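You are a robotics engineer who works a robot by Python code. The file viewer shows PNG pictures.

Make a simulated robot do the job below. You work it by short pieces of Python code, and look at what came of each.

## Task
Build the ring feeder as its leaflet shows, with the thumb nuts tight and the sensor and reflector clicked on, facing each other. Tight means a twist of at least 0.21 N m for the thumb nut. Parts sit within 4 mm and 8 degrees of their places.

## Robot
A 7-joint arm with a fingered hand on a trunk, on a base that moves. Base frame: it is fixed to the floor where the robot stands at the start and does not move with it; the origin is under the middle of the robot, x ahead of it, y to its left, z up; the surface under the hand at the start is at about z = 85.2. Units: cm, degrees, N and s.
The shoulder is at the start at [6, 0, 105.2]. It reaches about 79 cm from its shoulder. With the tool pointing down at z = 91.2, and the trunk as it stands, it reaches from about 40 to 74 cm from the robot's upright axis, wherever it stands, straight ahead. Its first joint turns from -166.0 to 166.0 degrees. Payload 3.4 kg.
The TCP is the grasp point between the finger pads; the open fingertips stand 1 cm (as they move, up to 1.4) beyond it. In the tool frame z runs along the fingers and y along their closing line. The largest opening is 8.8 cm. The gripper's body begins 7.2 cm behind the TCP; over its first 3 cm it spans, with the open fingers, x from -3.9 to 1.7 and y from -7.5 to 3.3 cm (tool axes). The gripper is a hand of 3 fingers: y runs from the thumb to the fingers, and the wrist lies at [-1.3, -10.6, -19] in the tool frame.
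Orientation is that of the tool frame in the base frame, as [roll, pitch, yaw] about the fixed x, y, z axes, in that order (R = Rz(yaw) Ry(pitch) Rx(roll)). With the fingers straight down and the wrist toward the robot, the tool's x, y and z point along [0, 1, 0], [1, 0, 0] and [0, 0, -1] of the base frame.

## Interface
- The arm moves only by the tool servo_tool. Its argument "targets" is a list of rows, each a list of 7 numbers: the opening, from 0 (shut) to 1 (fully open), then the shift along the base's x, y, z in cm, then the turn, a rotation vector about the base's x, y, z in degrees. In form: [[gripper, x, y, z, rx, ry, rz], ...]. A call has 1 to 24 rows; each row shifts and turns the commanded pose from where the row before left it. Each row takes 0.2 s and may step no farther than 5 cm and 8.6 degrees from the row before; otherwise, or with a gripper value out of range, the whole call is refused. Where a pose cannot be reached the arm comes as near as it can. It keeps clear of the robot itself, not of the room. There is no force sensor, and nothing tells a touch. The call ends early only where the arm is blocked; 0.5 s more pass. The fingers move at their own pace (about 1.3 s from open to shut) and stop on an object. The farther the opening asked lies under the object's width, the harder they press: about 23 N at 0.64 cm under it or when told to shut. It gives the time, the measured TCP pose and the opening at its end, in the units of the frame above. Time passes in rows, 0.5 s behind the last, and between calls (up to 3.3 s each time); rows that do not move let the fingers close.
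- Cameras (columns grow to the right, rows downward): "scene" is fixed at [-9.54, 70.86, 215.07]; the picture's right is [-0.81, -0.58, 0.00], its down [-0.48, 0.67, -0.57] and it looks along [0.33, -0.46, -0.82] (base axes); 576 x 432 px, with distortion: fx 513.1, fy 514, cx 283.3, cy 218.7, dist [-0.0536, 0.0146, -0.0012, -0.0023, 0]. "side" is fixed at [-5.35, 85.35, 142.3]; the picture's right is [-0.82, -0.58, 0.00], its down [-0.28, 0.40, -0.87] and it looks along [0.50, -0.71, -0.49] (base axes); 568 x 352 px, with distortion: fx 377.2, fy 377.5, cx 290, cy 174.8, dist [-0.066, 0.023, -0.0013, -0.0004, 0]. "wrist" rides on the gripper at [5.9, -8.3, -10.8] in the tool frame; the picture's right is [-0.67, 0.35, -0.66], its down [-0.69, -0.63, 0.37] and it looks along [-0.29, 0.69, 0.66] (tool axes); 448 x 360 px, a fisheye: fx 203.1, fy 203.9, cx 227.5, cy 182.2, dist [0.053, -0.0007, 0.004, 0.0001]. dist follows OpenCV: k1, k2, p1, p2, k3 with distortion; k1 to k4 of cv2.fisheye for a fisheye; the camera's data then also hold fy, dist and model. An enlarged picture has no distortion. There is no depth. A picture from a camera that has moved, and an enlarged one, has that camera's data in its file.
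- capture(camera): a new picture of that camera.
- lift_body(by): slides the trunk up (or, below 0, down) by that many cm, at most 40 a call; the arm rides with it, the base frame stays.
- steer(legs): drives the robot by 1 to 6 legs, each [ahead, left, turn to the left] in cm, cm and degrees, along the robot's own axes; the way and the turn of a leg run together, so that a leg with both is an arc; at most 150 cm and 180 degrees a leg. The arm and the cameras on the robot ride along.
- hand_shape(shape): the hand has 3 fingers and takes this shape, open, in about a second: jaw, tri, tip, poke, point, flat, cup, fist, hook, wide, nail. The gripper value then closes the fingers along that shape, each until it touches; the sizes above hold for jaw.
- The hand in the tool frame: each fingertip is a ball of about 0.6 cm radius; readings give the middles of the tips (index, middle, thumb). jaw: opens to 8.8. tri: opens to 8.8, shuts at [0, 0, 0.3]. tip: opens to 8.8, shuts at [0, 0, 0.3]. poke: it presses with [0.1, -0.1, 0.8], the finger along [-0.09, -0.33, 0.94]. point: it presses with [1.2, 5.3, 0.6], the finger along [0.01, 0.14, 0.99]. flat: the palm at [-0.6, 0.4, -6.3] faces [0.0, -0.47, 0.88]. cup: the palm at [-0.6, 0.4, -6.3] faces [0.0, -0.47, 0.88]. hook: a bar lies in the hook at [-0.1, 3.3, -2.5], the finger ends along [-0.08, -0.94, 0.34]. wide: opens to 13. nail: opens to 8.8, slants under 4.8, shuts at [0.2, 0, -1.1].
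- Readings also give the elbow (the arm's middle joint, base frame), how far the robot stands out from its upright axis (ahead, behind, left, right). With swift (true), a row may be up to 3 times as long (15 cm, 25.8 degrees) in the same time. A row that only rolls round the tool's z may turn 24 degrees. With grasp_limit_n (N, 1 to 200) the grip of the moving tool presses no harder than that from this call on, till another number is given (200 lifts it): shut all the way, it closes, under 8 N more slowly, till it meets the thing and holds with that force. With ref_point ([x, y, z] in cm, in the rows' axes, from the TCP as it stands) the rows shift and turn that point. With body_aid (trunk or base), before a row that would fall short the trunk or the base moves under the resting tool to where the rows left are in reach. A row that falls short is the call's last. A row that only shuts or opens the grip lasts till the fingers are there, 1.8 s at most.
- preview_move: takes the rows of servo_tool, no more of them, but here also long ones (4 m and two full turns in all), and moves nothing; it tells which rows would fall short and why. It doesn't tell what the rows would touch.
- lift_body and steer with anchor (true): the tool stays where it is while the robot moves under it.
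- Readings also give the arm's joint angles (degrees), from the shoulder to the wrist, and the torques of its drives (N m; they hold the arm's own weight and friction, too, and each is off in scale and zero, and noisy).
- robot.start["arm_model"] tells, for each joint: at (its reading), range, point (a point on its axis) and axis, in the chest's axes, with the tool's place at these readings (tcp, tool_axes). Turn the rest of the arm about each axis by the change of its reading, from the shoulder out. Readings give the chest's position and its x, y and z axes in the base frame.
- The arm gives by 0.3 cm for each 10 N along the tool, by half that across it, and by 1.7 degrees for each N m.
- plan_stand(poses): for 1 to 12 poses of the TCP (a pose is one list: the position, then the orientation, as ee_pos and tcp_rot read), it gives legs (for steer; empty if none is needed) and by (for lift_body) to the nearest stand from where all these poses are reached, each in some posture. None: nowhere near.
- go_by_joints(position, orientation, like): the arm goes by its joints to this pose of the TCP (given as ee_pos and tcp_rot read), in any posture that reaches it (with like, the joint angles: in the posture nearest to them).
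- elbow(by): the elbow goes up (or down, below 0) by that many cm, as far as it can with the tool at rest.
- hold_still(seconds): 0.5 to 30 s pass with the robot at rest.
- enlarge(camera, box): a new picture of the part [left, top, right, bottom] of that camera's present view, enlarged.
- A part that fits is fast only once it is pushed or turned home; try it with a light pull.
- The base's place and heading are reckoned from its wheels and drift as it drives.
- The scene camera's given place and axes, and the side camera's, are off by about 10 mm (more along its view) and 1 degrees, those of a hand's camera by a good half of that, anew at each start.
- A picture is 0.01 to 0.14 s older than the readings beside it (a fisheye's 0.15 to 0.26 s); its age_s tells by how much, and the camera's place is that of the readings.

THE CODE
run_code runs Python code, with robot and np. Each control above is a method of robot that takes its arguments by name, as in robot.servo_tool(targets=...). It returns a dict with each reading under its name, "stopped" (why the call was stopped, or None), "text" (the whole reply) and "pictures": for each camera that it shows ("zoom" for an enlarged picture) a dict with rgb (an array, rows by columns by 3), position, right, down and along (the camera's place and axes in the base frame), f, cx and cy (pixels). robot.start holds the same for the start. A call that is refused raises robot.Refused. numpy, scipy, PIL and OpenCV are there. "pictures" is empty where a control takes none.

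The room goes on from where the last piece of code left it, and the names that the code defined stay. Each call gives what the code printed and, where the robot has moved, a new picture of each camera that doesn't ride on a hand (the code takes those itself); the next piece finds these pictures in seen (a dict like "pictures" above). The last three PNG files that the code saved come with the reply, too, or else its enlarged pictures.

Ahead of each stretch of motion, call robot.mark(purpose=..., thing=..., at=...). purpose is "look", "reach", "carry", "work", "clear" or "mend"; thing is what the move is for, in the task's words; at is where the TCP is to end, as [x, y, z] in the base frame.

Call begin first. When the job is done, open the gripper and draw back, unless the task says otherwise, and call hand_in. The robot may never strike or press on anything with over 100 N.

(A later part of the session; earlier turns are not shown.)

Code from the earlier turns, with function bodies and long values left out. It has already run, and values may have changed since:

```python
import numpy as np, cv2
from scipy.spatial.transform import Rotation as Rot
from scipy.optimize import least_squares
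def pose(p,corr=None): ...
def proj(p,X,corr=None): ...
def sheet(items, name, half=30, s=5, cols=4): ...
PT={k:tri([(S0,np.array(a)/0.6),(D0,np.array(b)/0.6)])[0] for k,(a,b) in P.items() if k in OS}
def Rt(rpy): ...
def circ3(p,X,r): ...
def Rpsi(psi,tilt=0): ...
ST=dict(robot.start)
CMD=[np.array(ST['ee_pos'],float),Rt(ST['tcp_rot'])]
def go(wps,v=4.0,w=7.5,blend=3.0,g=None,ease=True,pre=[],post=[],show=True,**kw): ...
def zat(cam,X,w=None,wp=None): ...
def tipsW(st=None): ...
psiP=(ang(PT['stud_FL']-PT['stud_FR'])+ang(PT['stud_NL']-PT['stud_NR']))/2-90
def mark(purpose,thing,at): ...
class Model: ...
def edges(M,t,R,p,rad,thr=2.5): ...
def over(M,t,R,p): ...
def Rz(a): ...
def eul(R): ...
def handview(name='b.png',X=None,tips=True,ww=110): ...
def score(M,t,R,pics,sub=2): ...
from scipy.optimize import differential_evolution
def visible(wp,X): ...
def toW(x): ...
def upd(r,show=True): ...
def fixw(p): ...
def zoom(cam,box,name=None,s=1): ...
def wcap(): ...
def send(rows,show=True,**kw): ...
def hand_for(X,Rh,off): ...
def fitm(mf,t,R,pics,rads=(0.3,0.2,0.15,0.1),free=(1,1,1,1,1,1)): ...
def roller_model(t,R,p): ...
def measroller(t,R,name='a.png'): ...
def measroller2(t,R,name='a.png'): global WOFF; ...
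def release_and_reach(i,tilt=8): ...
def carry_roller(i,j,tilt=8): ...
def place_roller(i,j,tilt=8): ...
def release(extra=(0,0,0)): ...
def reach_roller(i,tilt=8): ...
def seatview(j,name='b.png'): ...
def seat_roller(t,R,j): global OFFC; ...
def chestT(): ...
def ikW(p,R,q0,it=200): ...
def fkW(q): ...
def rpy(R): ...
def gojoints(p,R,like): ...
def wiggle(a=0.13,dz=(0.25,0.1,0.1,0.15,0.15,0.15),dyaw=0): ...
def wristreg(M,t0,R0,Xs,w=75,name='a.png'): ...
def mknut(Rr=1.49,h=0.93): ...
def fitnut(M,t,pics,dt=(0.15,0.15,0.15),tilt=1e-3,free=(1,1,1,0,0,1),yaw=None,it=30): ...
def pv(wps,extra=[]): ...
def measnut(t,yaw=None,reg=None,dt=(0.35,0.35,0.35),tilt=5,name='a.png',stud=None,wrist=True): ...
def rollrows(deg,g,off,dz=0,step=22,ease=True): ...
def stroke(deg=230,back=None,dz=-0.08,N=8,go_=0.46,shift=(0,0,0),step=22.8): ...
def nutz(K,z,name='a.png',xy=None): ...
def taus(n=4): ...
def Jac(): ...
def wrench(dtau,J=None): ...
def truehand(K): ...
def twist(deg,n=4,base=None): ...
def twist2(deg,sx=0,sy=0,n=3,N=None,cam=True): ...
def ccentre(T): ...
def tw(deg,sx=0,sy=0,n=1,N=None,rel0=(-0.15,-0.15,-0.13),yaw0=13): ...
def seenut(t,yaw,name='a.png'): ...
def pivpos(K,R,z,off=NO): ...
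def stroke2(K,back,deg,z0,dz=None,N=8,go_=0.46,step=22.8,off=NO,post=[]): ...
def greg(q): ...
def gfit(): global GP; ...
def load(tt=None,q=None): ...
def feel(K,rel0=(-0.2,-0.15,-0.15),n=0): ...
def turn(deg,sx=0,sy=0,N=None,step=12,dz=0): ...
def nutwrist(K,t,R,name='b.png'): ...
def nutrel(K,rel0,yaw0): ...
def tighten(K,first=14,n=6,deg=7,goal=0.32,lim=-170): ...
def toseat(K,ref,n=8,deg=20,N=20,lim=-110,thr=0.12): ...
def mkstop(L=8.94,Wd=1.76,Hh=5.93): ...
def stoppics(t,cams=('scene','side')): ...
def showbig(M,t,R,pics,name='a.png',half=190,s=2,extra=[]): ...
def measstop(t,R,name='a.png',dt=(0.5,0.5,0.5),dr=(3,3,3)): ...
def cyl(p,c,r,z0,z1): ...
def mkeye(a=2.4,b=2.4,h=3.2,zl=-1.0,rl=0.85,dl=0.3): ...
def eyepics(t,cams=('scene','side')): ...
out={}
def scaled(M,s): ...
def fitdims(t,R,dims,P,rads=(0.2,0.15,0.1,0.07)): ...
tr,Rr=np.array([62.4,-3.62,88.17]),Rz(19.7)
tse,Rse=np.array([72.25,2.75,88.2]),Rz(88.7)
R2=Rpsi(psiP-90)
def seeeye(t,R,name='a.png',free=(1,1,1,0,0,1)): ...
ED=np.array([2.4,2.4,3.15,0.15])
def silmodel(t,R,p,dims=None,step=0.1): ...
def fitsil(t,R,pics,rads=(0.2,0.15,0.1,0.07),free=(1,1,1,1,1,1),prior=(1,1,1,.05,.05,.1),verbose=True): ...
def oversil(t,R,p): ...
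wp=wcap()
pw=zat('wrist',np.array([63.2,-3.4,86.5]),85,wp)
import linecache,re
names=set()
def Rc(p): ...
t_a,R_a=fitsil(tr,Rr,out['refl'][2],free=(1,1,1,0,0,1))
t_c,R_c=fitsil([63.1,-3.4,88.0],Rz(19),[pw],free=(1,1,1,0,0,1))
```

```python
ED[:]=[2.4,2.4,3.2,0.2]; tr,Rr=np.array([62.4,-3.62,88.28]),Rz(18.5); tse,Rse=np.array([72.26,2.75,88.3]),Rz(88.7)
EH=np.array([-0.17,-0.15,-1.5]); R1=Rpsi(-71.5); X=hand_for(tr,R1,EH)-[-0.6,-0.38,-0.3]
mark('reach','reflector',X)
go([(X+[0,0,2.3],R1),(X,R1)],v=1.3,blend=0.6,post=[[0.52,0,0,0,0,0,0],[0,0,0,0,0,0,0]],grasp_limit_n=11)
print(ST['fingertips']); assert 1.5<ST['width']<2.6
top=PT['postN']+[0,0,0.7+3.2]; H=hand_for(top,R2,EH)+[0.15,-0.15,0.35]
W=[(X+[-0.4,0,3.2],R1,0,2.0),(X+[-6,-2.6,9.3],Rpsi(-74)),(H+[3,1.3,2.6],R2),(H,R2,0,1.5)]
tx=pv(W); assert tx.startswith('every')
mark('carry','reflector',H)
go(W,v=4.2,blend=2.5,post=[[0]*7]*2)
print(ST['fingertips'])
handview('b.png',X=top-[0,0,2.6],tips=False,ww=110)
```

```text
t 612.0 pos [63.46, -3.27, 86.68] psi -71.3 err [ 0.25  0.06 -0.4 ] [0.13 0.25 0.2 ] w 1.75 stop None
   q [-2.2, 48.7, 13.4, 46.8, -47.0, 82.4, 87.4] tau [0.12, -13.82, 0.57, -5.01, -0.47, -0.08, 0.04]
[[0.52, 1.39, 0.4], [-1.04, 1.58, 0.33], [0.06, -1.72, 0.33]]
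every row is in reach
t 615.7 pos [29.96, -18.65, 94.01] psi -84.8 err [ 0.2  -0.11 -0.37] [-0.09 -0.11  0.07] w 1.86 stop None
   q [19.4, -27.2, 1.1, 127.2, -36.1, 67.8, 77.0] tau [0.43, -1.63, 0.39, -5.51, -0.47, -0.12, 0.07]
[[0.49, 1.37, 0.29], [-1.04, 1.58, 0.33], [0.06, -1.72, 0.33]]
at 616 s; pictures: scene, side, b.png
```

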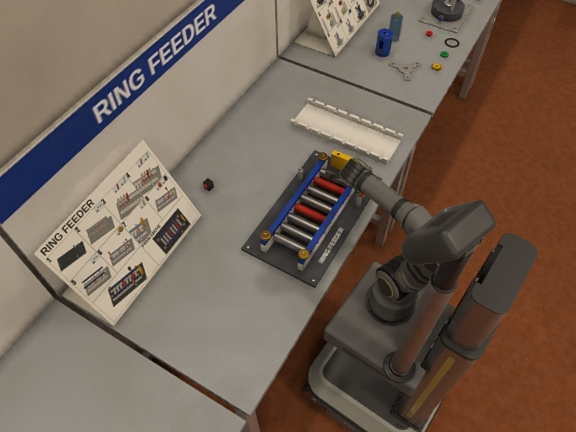

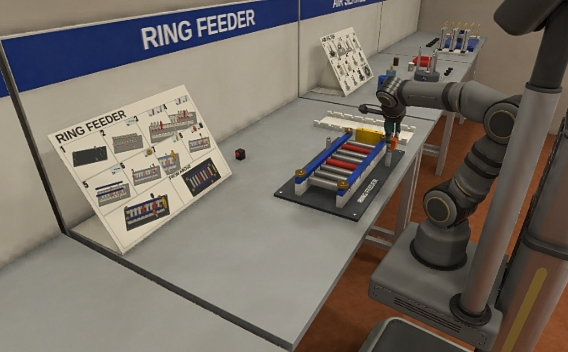

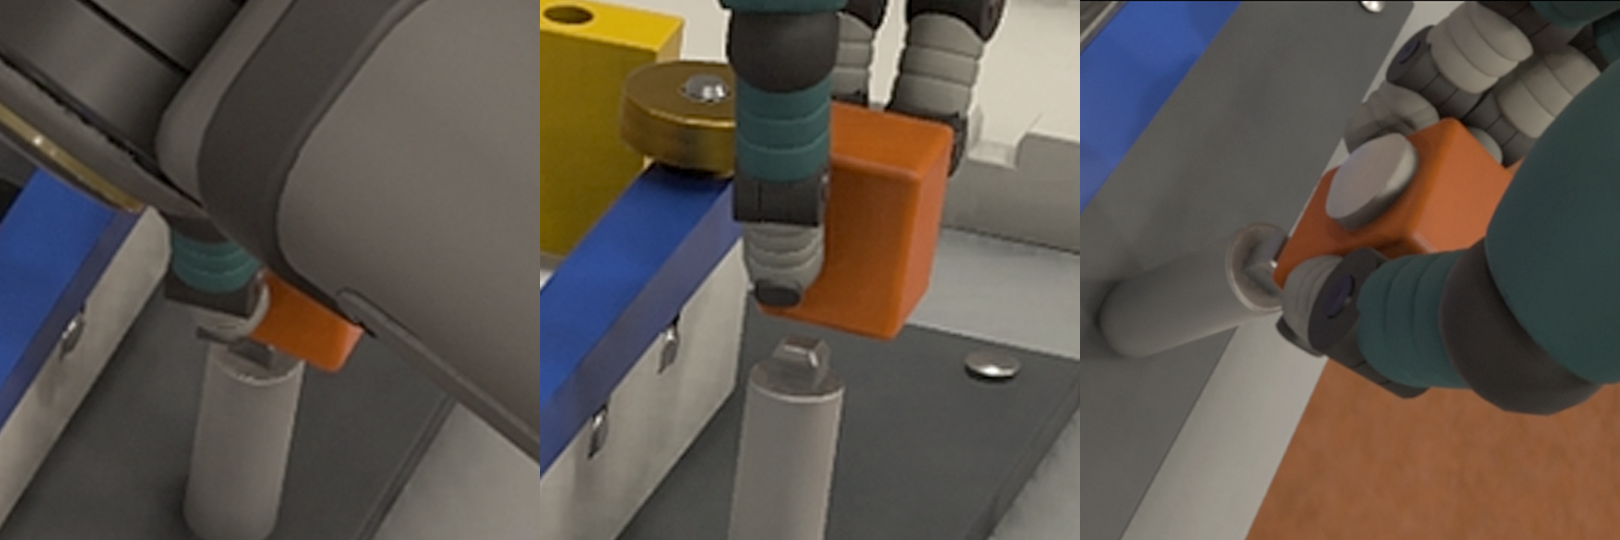

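```python
def postmodel(c,p,zs=-0.68,r=0.8,top=True,L=4.6):
    cam=pose(p)[0]; v=np.array([c[0]-cam[0],c[1]-cam[1],0]); D=np.linalg.norm(v); v/=D; n=np.array([-v[1],v[0],0]); M=Model(); u=(cam-c)/np.linalg.norm(cam-c)
    for s_ in (-1,1):
        o=r*(s_*n*np.sqrt(1-(r/D)**2)-v*r/D); M.seg(o+[0,0,zs-0.1],o+[0,0,zs-L],u,u,step=0.12)
    if top:
        M.circle((0,0,zs),r,k=40)
    return M.done()
def fitpost(K,pics,t=None,rads=(0.2,0.12,0.08),zs=-0.68,r=0.8):
    t=PT[K].copy() if t is None else np.array(t,float)
    for rad in rads:
        E=[]
        for p in pics:
            M=postmodel(t,p,zs,r); E.append((M,p)+edges(M,t,np.eye(3),p,rad))
        res=lambda y: np.concatenate([np.sum((proj(p,M.X[i]+t+y)-q)*n,1)/sc for M,p,i,q,n,sc in E]+[0.03*y])
        sol=least_squares(res,np.zeros(3),loss='cauchy',f_scale=max(0.015,rad/6)); t=t+sol.x
    print('post',t,'res %.3f'%np.median(np.abs(sol.fun))); return t
it=[]
for k in ('postF','postN'):
    P=[zat(c,PT[k]-[0,0,2]) for c in ('scene','side')]
    for r_ in (0.8,): tp=fitpost(k,P,r=r_)
    it+=[(k,p,proj(p,PT[k]-[0,0,1.2]),over(postmodel(tp,p),tp,np.eye(3),p)+over(mkeye(0.8,0.8,0.68,rl=0),tp,Rz(psiP),p)) for p in P]
sheet(it,'a.png',half=40,s=6,cols=2)
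```

```text
post [ 49.88 -16.43  91.51] res 0.009
post [ 29.45 -18.37  91.54] res 0.008
at 616 s; pictures: a.png
```

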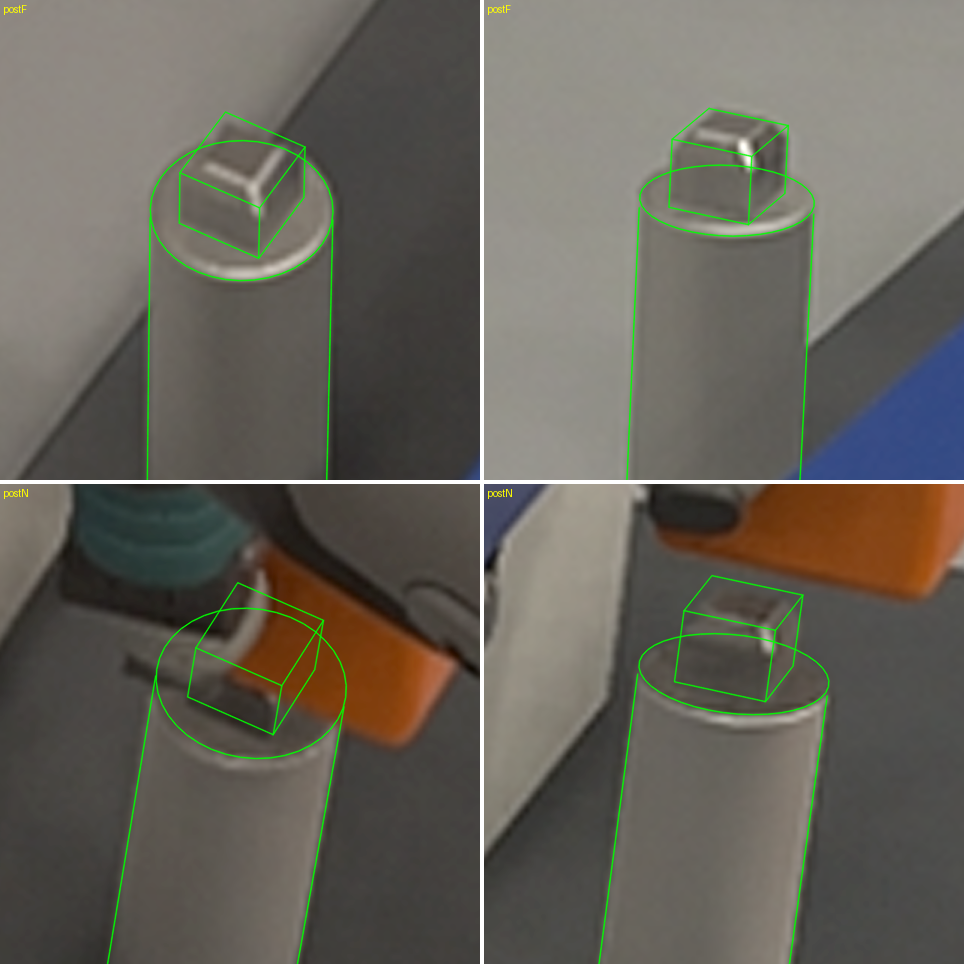

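```python
def isor(px): px=px.astype(float); return (px[...,0]-px[...,1])/(px.sum(-1)+10)>0.2
def isbk(px): px=px.astype(float); return (px.max(-1)<75)&(px.max(-1)-px.min(-1)<16)
def inside(p,uv):
    q=np.round(uv).astype(int); h,w=p['rgb'].shape[:2]; return p['rgb'][q[:,1].clip(0,h-1),q[:,0].clip(0,w-1)]
def fitsil2(t,R,pics,test,rads=(0.3,0.2,0.15,0.1,0.07),free=(1,1,1,1,1,1),prior=(1,1,1,.05,.05,.1)):
    t=np.array(t,float); R=R.copy(); fr=np.array(free,bool)
    for rad in rads:
        E=[]
        for p in pics:
            M=silmodel(t,R,p); i,q,n,sc=edges(M,t,R,p,rad)
            if not len(i): continue
            c=proj(p,t+R@[0,0,-1.6]); sg=np.sign(np.sum((c-q)*n,1))[:,None]
            ok=test(inside(p,q+sg*n*sc[:,None]*0.14))&test(inside(p,q+sg*n*sc[:,None]*0.25))
            if test is isor: ok&=~test(inside(p,q-sg*n*sc[:,None]*0.14))
            if ok.any(): E.append((M,p,i[ok],q[ok],n[ok],sc[ok]))
        def res(y):
            x=np.zeros(6); x[fr]=y; R2=Rot.from_rotvec(x[3:]).as_matrix()@R
            return np.concatenate([np.sum((proj(p,M.X[i]@R2.T+t+x[:3])-q)*n,1)/sc for M,p,i,q,n,sc in E]+[0.02*y/np.array(prior)[fr]])
        sol=least_squares(res,np.zeros(fr.sum()),loss='cauchy',f_scale=max(0.02,rad/6))
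        x=np.zeros(6); x[fr]=sol.x; t=t+x[:3]; R=Rot.from_rotvec(x[3:]).as_matrix()@R
    r=sol.fun; o=0; s=''
    for M,p,i,q,n,sc in E: s+=f" {p['cam']}:{len(i)}/{np.median(np.abs(r[o:o+len(i)])):.3f}"; o+=len(i)
    print('fit',s); fitsil2.E=E
    return t,R
def regwrist(K,t,d0):
    wp=wcap(); pb=zat('wrist',PT[K]-[0,0,2.5]-d0,80,wp); pw=zat('wrist',t-[0,0,1.8]-d0,85,wp)
    f=lambda x:-score(postmodel(PT[K]-d0,pb),PT[K]-d0+np.array([x[0],x[1],0]),np.eye(3),[pb],sub=1)
    sol=differential_evolution(f,[(-.5,.5),(-.5,.5)],maxiter=20,popsize=15,seed=0,polish=False,tol=0)
    ta=fitpost(K,[pb],PT[K]-d0+[*sol.x,0],rads=(0.12,0.08),zs=-0.75); d=PT[K]-ta; print('wrist offset',d)
    for p in (pb,pw): p['position']=p['position']+d; p.pop('_pose',None)
    return pb,pw,d
K='postN'; Rh=Rt(ST['tcp_rot']); t0=np.array(ST['ee_pos'])+Rh@EH+[-0.55,0.1,0]
pb,pw,d=regwrist(K,t0,np.array([-0.4,0.15,0.05]))
P=eyepics(t0)
t,R=fitsil2(t0+[-0.3,0,0],Rz(psiP),[P[1],pw],isor,rads=(0.5,0.4,0.3,0.2),free=(1,1,1,0,0,0))
t,R=fitsil2(t,R,P+[pw],isor,rads=(0.2,0.15,0.1,0.07)); print(t,eul(R),'peg - socket',PT[K]-(t+R@[0,0,-3.2]))
def showeye(K,t,R,P,pw,name='a.png'):
    ov=lambda p:oversil(t,R,p)+over(postmodel(PT[K],p,zs=-0.75),PT[K],np.eye(3),p)
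    sheet([(p['cam'],p,proj(p,t-[0,0,2.5]),ov(p)) for p in P],name,half=65,s=5,cols=2)
    if pw is not None: sheet([('w',pw,proj(pw,t-[0,0,2.6]),ov(pw))],'b.png',half=210,s=2,cols=1)
showeye(K,t,R,P,pw)
```

```text
post [ 29.84 -18.57  91.64] res 0.008
wrist offset [-0.41  0.32 -0.01]
fit  side:64/0.013 wrist:26/0.034
fit  scene:20/0.003 side:65/0.004 wrist:14/0.042
[ 28.79 -18.43  95.6 ] [ 1.35 -1.2   6.48] peg - socket [ 0.58  0.09 -0.77]
at 616 s; pictures: a.png, b.png
```

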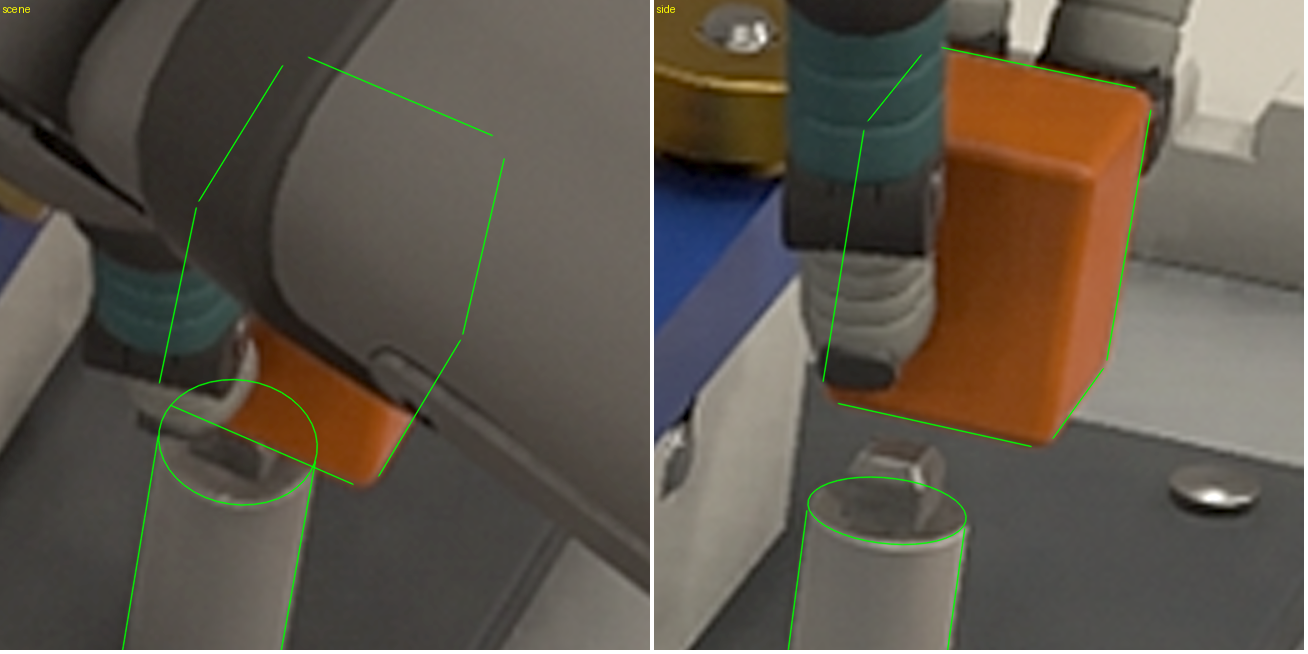

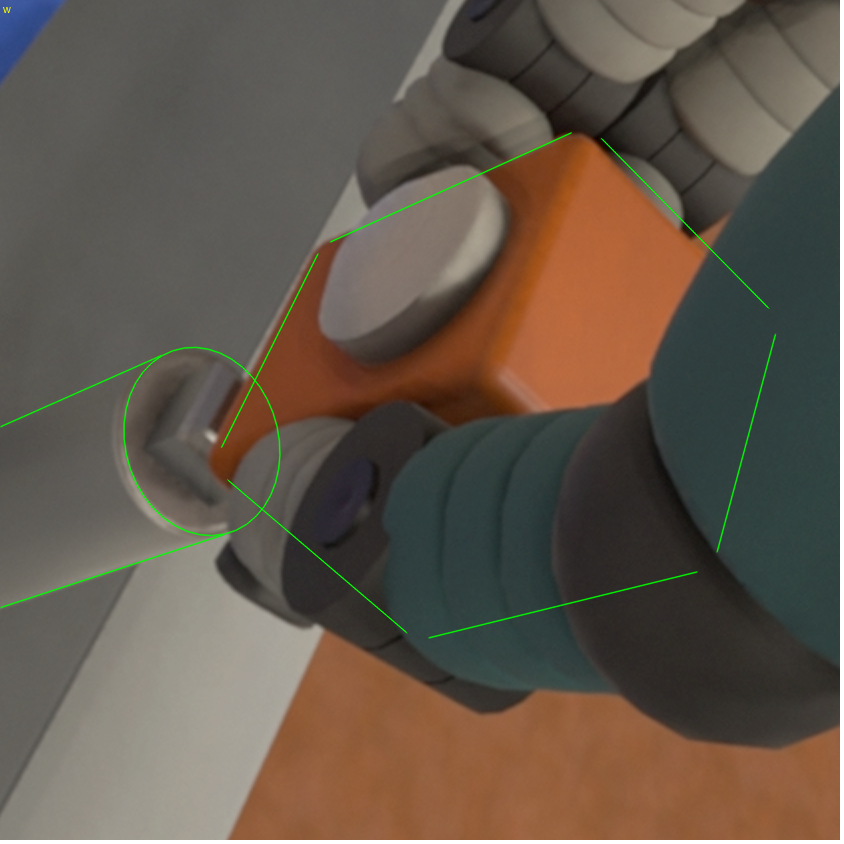

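```python
wp=wcap(); pr=zat('wrist',t+[0.4,-0.3,-1.8],85,wp); Rh=Rt(ST['tcp_rot'])
def intool(ta): return Rh.T@(ta-np.array(ST['ee_pos']))
for y0 in (0.0,-0.15):
    ta,Ra=fitsil2(np.array(ST['ee_pos'])+Rh@[-0.6,y0,-1.55],R,[pr],isor,rads=(0.3,0.2,0.15,0.1,0.07),prior=(1,1,1,.02,.02,.05)); print(intool(ta),eul(Ra),'mid',intool(ta+Ra@[0,0,-1.8]))
sheet([('w',pr,proj(pr,ta-[0,0,1.6]),oversil(ta,Ra,pr)+[circ3(pr,tt,0.6) for tt in tipsW()])],'b.png',half=210,s=2,cols=1)
sheet([(p['cam'],p,proj(p,t-[0,0,2.0]),oversil(t,R,p)+[circ3(p,tt+[-0.4,0.25,0],0.6) for tt in tipsW()]) for p in P],'a.png',half=65,s=5,cols=2)
```

```text
fit  wrist:28/0.003
[-0.58 -0.25 -1.76] [ 0.15 -0.02  5.14] mid [-0.59 -0.26  0.04]
fit  wrist:28/0.003
[-0.56 -0.28 -1.79] [0.51 0.09 4.98] mid [-0.57 -0.3   0.01]
at 616 s; pictures: b.png, a.png
```

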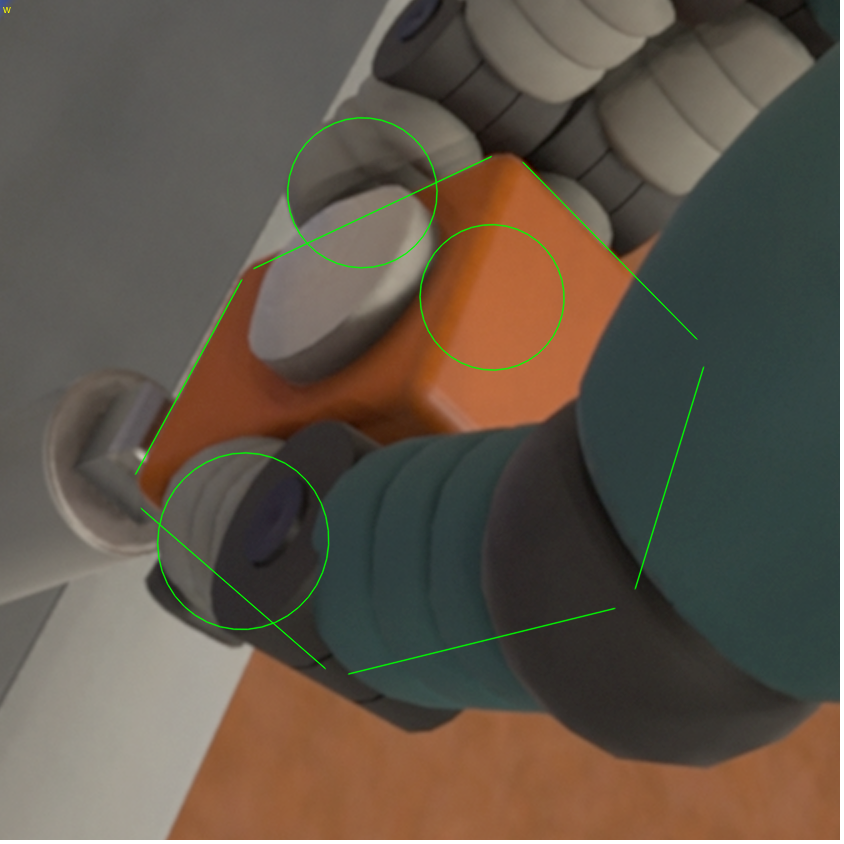

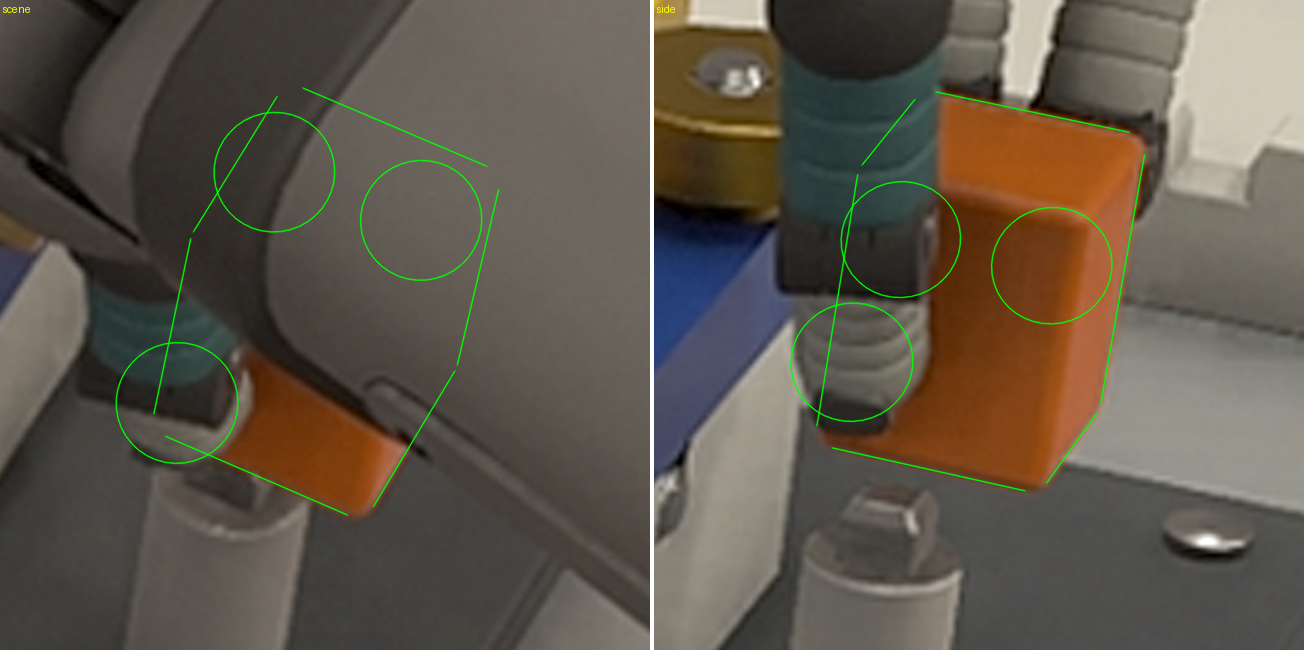

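```python
d=np.array([0.56,0.09,-0.5]); X=CMD[0]+d
mark('carry','reflector',X)
go([(X,CMD[1])],v=0.4,post=[[0]*7]*2)
def measeye(K,t,R,test,d0,useW=True):
    P=eyepics(t); pw=None
    if useW: pb,pw,dd=regwrist(K,t,d0)
    tf,Rf=fitsil2(t,R,P,test,rads=(0.25,0.2,0.15,0.1,0.07),prior=(1,1,1,.02,.02,.04)); print('fixed',tf,eul(Rf),'peg - socket',PT[K]-(tf+Rf@[0,0,-3.2]))
    if useW:
        ta,Ra=fitsil2(tf,Rf,P+[pw],test,rads=(0.2,0.15,0.1,0.07),prior=(1,1,1,.02,.02,.04)); print('all  ',ta,eul(Ra),'peg - socket',PT[K]-(ta+Ra@[0,0,-3.2]))
    showeye(K,tf,Rf,P,pw); return tf,Rf
t,R=measeye(K,t+d,Rz(5.5),isor,np.array([-0.45,0.3,0.0])); print(wrench(load())[0])
```

```text
t 617.0 pos [30.58, -18.54, 93.35] psi -84.9 err [ 0.26 -0.09 -0.53] [-0.09 -0.11 -0.03] w 1.86 stop None
   q [19.4, -25.8, 1.6, 127.2, -36.3, 67.0, 78.2] tau [0.04, -2.56, 0.49, -5.33, -0.43, -0.1, 0.09]
post [ 30.02 -18.56  91.54] res 0.003
wrist offset [-0.59  0.31  0.09]
fit  scene:20/0.006 side:69/0.005
fixed [ 29.33 -18.4   95.1 ] [ 1.48 -1.12  6.24] peg - socket [ 0.04  0.06 -0.27]
fit  scene:22/0.013 side:69/0.007 wrist:27/0.015
all   [ 29.3  -18.33  95.13] [ 0.72 -1.41  6.64] peg - socket [ 0.06  0.03 -0.3 ]
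[-0.49  1.23  0.94 -0.13 -0.02 -0.05]
at 617 s; pictures: scene, side, a.png, b.png
```

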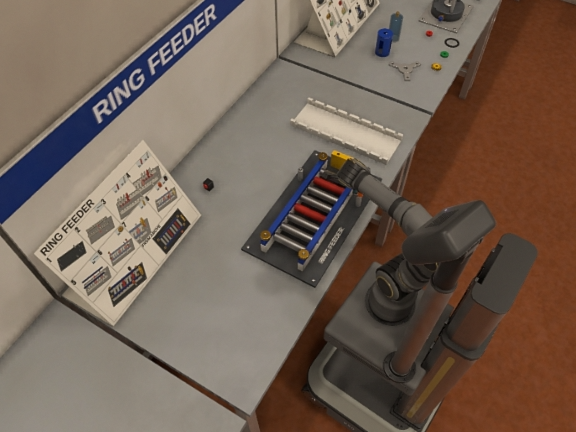

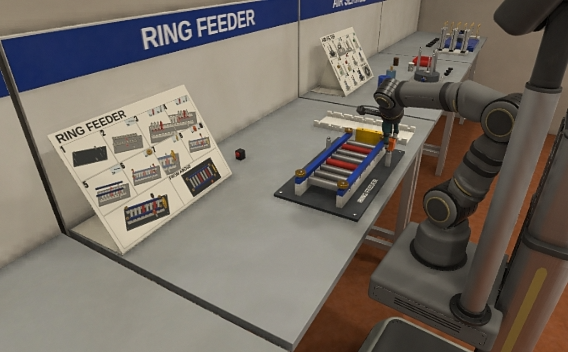

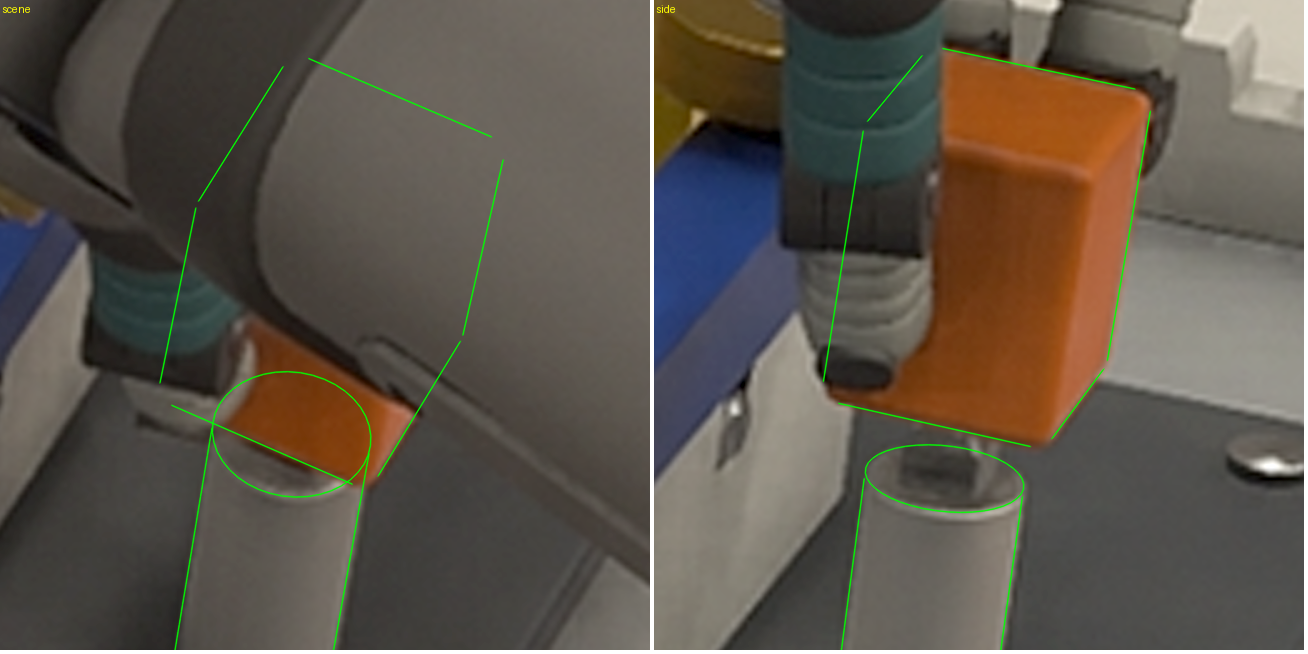

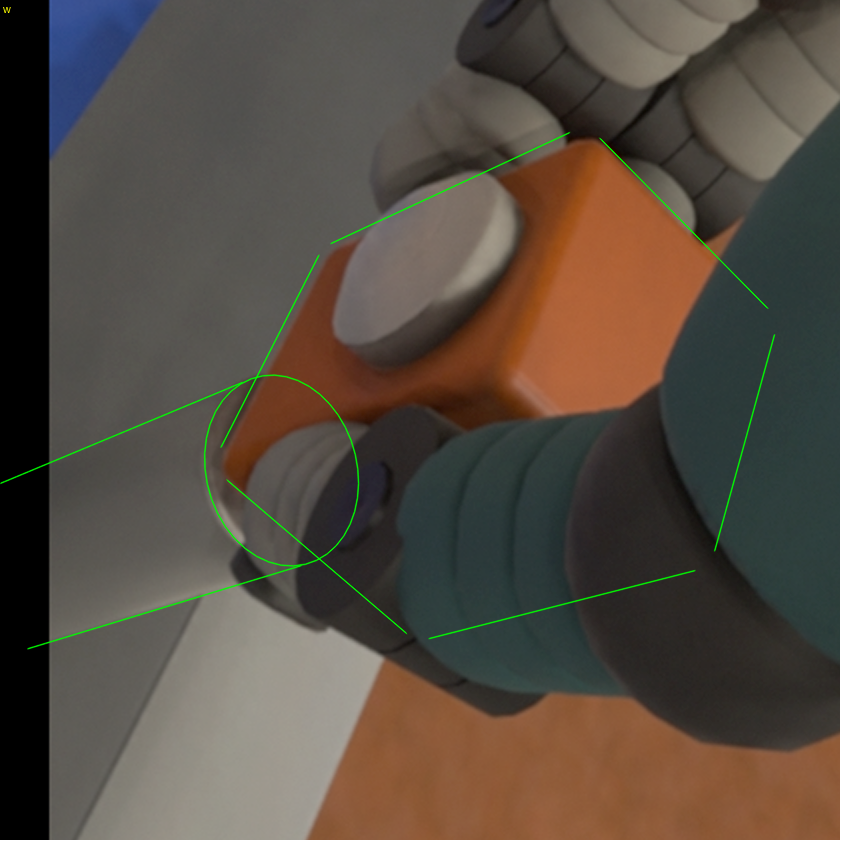

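```python
X=CMD[0]+[0.04,0.03,-1.1]
mark('work','reflector',X)
go([(X,CMD[1])],v=0.3,post=[[0]*7],grasp_limit_n=16)
print(ST['fingertips'],wrench(load())[0])
t,R=measeye(K,t+[0.04,0.03,-0.9],R,isor,None,useW=False)
```

```text
t 618.5 pos [30.52, -18.39, 92.53] psi -84.9 err [ 0.16  0.03 -0.25] [-0.09 -0.11 -0.03] w 1.78 stop None
   q [19.6, -25.5, 1.8, 128.8, -36.7, 65.5, 79.5] tau [-0.17, -1.35, 0.57, -4.45, -0.22, -0.3, 0.1]
[[0.62, 1.48, 0.39], [-0.9, 1.5, 0.32], [0.08, -1.75, 0.2]] [ 1.47  0.69 -2.57 -0.19  0.08 -0.1 ]
fit  scene:20/0.004 side:67/0.005
fixed [ 29.42 -18.39  94.17] [ 1.95 -0.    8.47] peg - socket [0.02 0.03 0.66]
at 619 s; pictures: scene, side, a.png
```

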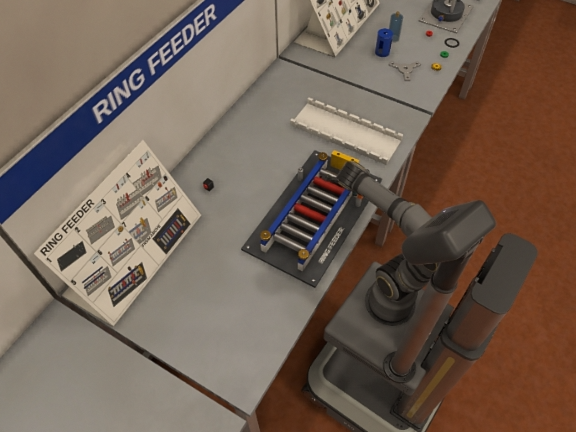

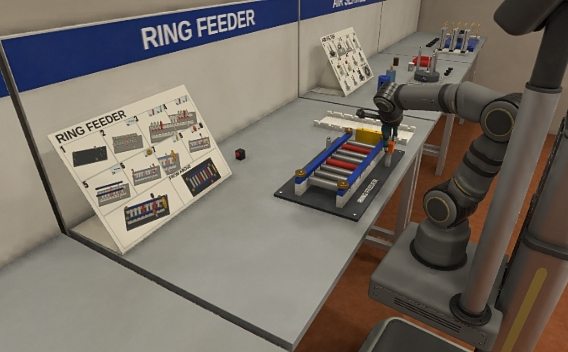

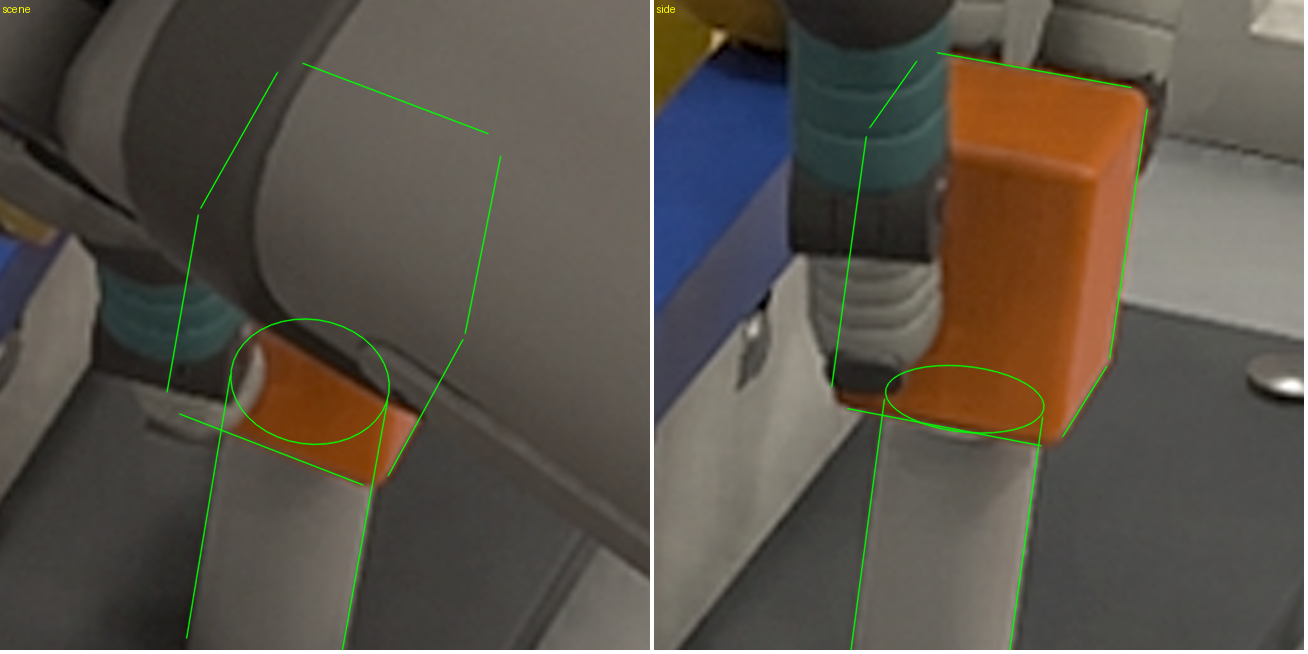

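```python
X=CMD[0]+[0,0,-0.45]
mark('work','reflector',X)
go([(X,CMD[1])],v=0.15,post=[[0]*7],grasp_limit_n=20)
print(ST['fingertips'],wrench(load())[0])
t,R=measeye(K,t+[0,0,-0.1],R,isor,None,useW=False)
```

```text
t 619.8 pos [30.37, -18.53, 92.29] psi -84.9 err [ 0.01 -0.11 -0.04] [-0.18 -0.22 -0.03] w 1.69 stop None
   q [19.6, -25.4, 1.9, 129.1, -36.9, 65.1, 79.8] tau [-0.24, 0.7, 0.23, -1.68, 0.55, -0.35, 0.08]
[[0.52, 1.41, 0.3], [-0.94, 1.47, 0.29], [0.05, -1.67, 0.23]] [  2.     0.26 -10.76  -0.12  -0.06  -0.01]
fit  scene:20/0.002 side:68/0.005
fixed [ 29.44 -18.33  94.06] [0.97 0.31 5.14] peg - socket [0.01 0.03 0.77]
at 620 s; pictures: scene, side, a.png
```

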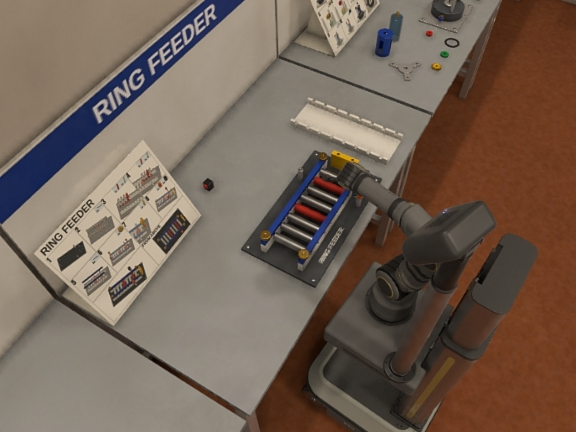

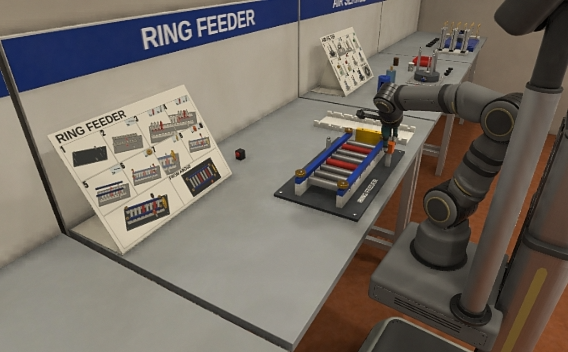

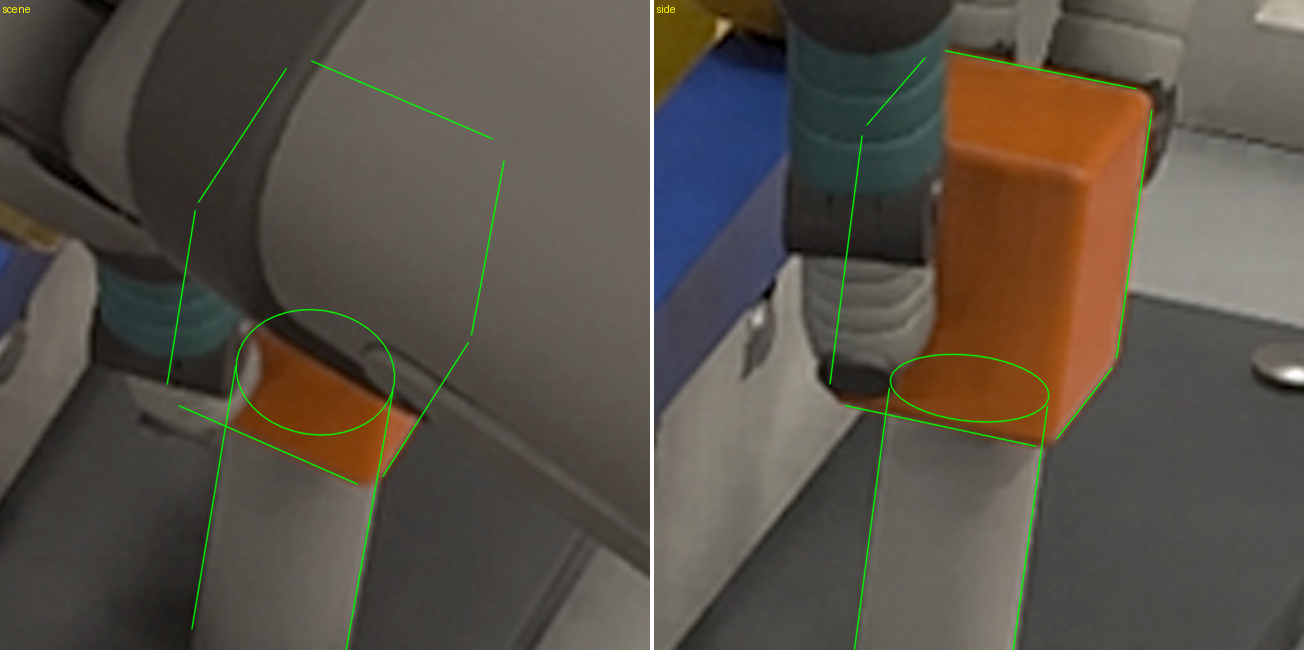

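```python
tseat=t.copy(); X=CMD[0]+[-0.03,0,0.66]
mark('work','reflector',X)
go([(X,CMD[1])],v=0.22,post=[[0]*7],grasp_limit_n=12)
print(ST['fingertips'],wrench(load())[0])
t,R=measeye(K,t,R,isor,None,useW=False)
```

```text
t 621.1 pos [30.63, -18.36, 92.47] psi -84.9 err [ 0.3   0.06 -0.52] [-0.09 -0.11 -0.03] w 1.58 stop None
   q [19.6, -25.5, 1.9, 128.8, -36.7, 65.5, 79.5] tau [0.76, -3.45, -0.2, -6.06, -1.07, -0.28, 0.17]
[[0.61, 1.12, 0.34], [-0.91, 1.56, 0.3], [-0.02, -1.64, 0.29]] [-0.88 -1.76  2.57 -0.14 -0.2   0.01]
fit  scene:22/0.003 side:69/0.004
fixed [ 29.43 -18.34  94.07] [1.12 0.14 5.16] peg - socket [0.01 0.02 0.77]
at 621 s; pictures: scene, side, a.png
```

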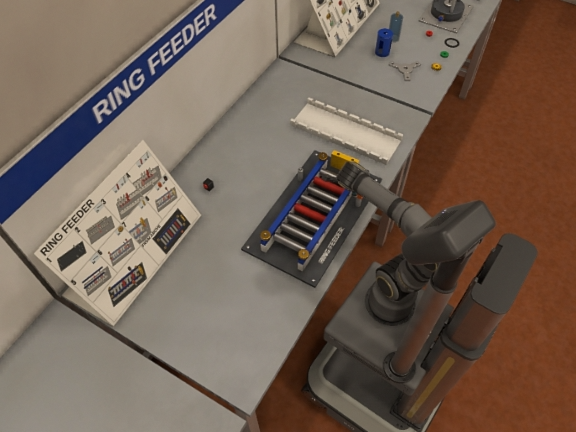

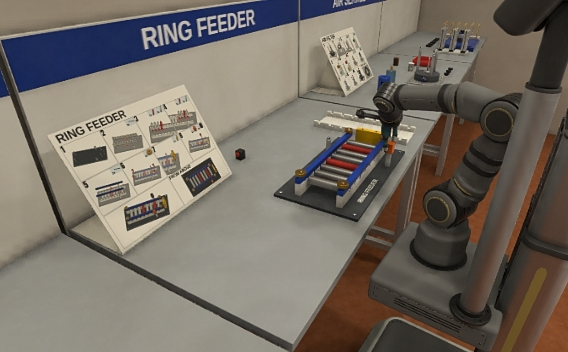

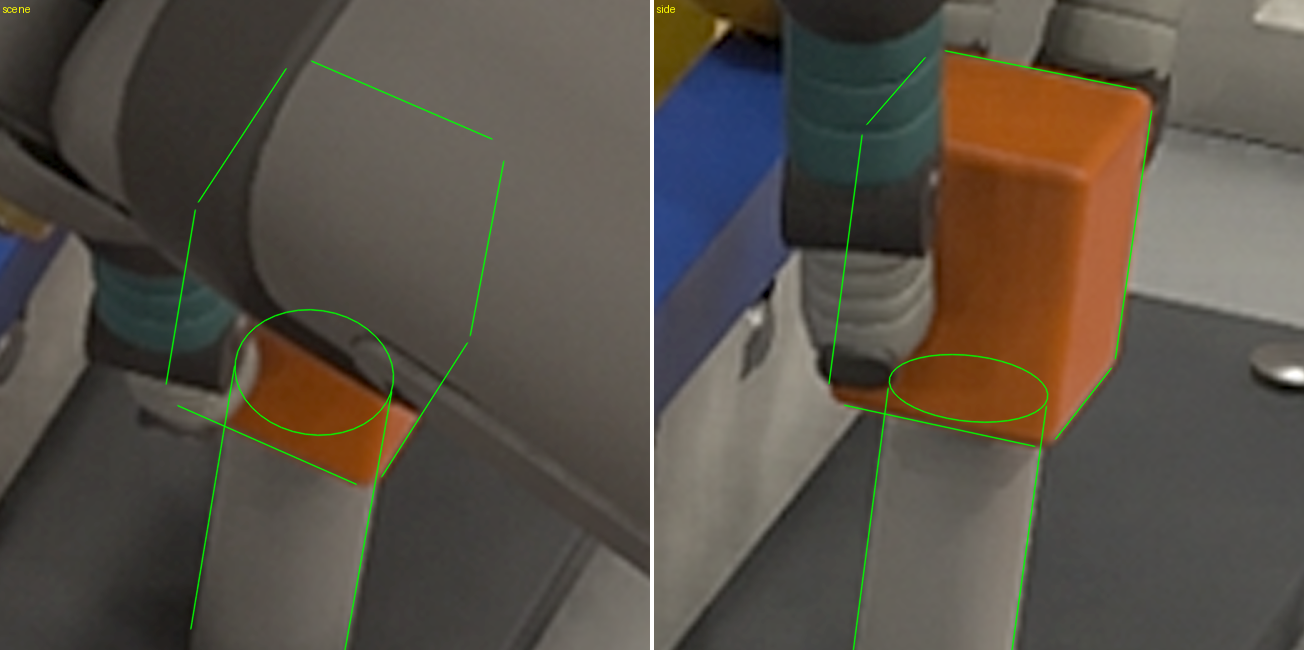

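```python
X=CMD[0]+[0,0,0.15]
mark('work','reflector',X)
go([(X,CMD[1])],v=0.22,post=[[0]*7])
print(ST['fingertips'],wrench(load())[0])
t,R=measeye(K,t,R,isor,None,useW=False)
```

```text
t 621.7 pos [30.57, -18.47, 92.74] psi -84.9 err [ 0.24 -0.05 -0.4 ] [-0.09 -0.11 -0.03] w 1.64 stop None
   q [19.6, -25.6, 1.8, 128.4, -36.6, 65.9, 79.2] tau [0.07, -2.67, 0.21, -5.84, -0.49, -0.28, 0.05]
[[0.46, 1.14, 0.3], [-0.91, 1.56, 0.3], [0.11, -1.51, 0.28]] [ 0.04  0.14  1.79  0.07 -0.02  0.05]
fit  scene:21/0.004 side:69/0.003
fixed [ 29.39 -18.42  94.35] [ 2.54 -0.91  2.38] peg - socket [-0.01  0.03  0.48]
at 622 s; pictures: scene, side, a.png
```

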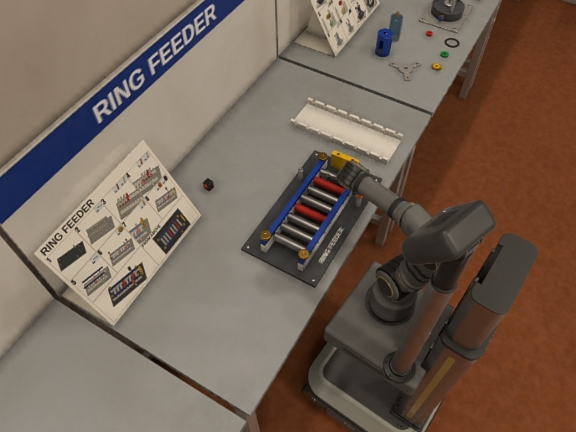

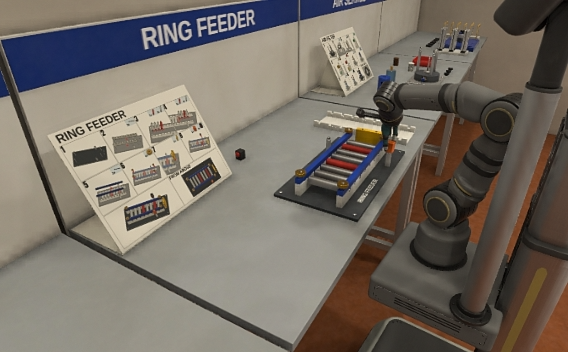

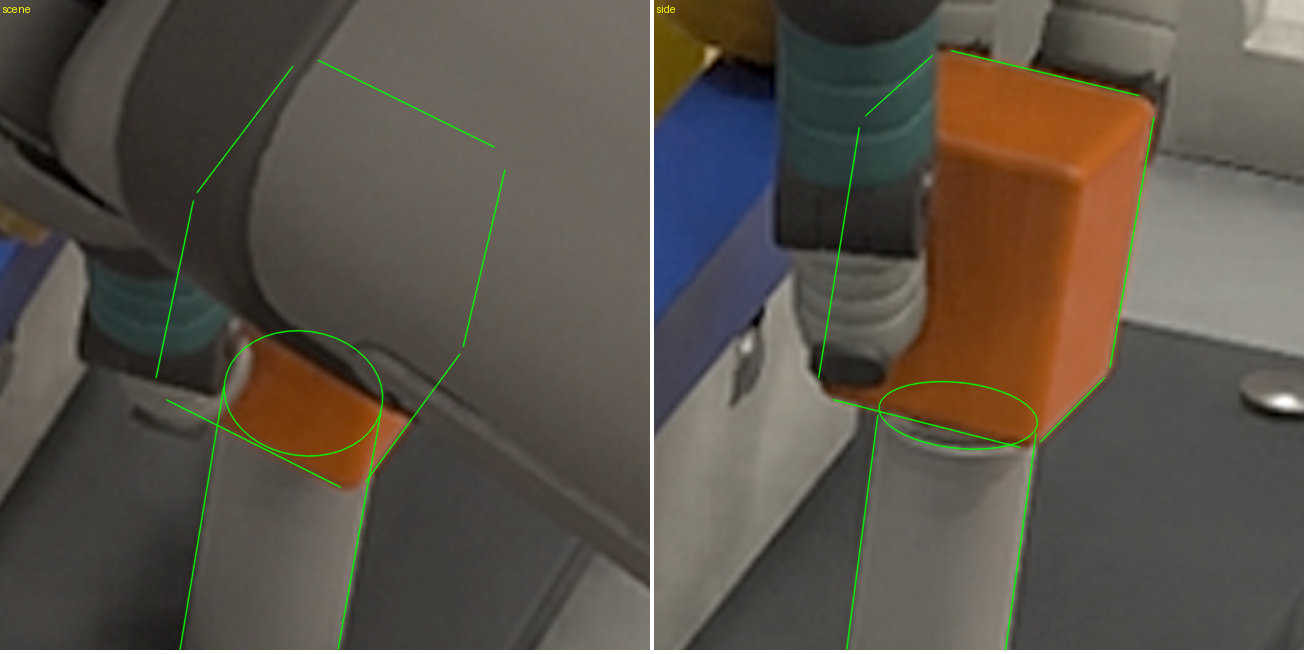

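```python
d=CMD[1]@np.array([-0.4,0,0])+[0,0,-0.12]
mark('mend','reflector',CMD[0]+d+[0,0,1.2])
send([[0.38,0,0,0,0,0,0],[0.38,d[0]/2,d[1]/2,d[2]/2,0,0,0],[0.38,d[0]/2,d[1]/2,d[2]/2,0,0,0],[0.38,0,0,0,0,0,0],[0,0,0,0,0,0,0]],grasp_limit_n=14)
print(ST['fingertips'],wrench(load())[0])
t,R=measeye(K,t-[0,0,0.15],Rz(5),isor,None,useW=False)
wp=wcap(); pr=zat('wrist',t+[0.5,-0.3,-1.8],85,wp); Rh=Rt(ST['tcp_rot'])
ta,Ra=fitsil2(np.array(ST['ee_pos'])+Rh@[-0.2,-0.15,-1.6],R,[pr],isor,rads=(0.3,0.2,0.15,0.1,0.07),prior=(1,1,1,.02,.02,.05)); print(intool(ta),eul(Ra))
sheet([('w',pr,proj(pr,ta-[0,0,1.6]),oversil(ta,Ra,pr))],'b.png',half=210,s=2,cols=1)
```

```text
t 624.9 pos [30.07, -18.64, 92.62] psi -84.9 err [ 0.14 -0.19 -0.4 ] [-0.09 -0.11 -0.03] w 1.87 stop None
   q [19.7, -26.6, 1.6, 129.3, -36.6, 65.7, 78.8] tau [0.07, -2.37, 0.07, -5.28, -0.4, -0.2, 0.04]
[[0.5, 1.55, 0.28], [-0.87, 1.49, 0.35], [-0.07, -1.64, 0.21]] [-0.63  0.18  0.58  0.05 -0.11  0.09]
fit  scene:18/0.004 side:69/0.006
fixed [ 29.47 -18.38  94.23] [2.72 0.92 1.67] peg - socket [ 0.01 -0.02  0.6 ]
fit  wrist:38/0.002
[-0.04 -0.05 -1.44] [ 1.6   0.57 -0.2 ]
at 625 s; pictures: scene, side, a.png, b.png
```

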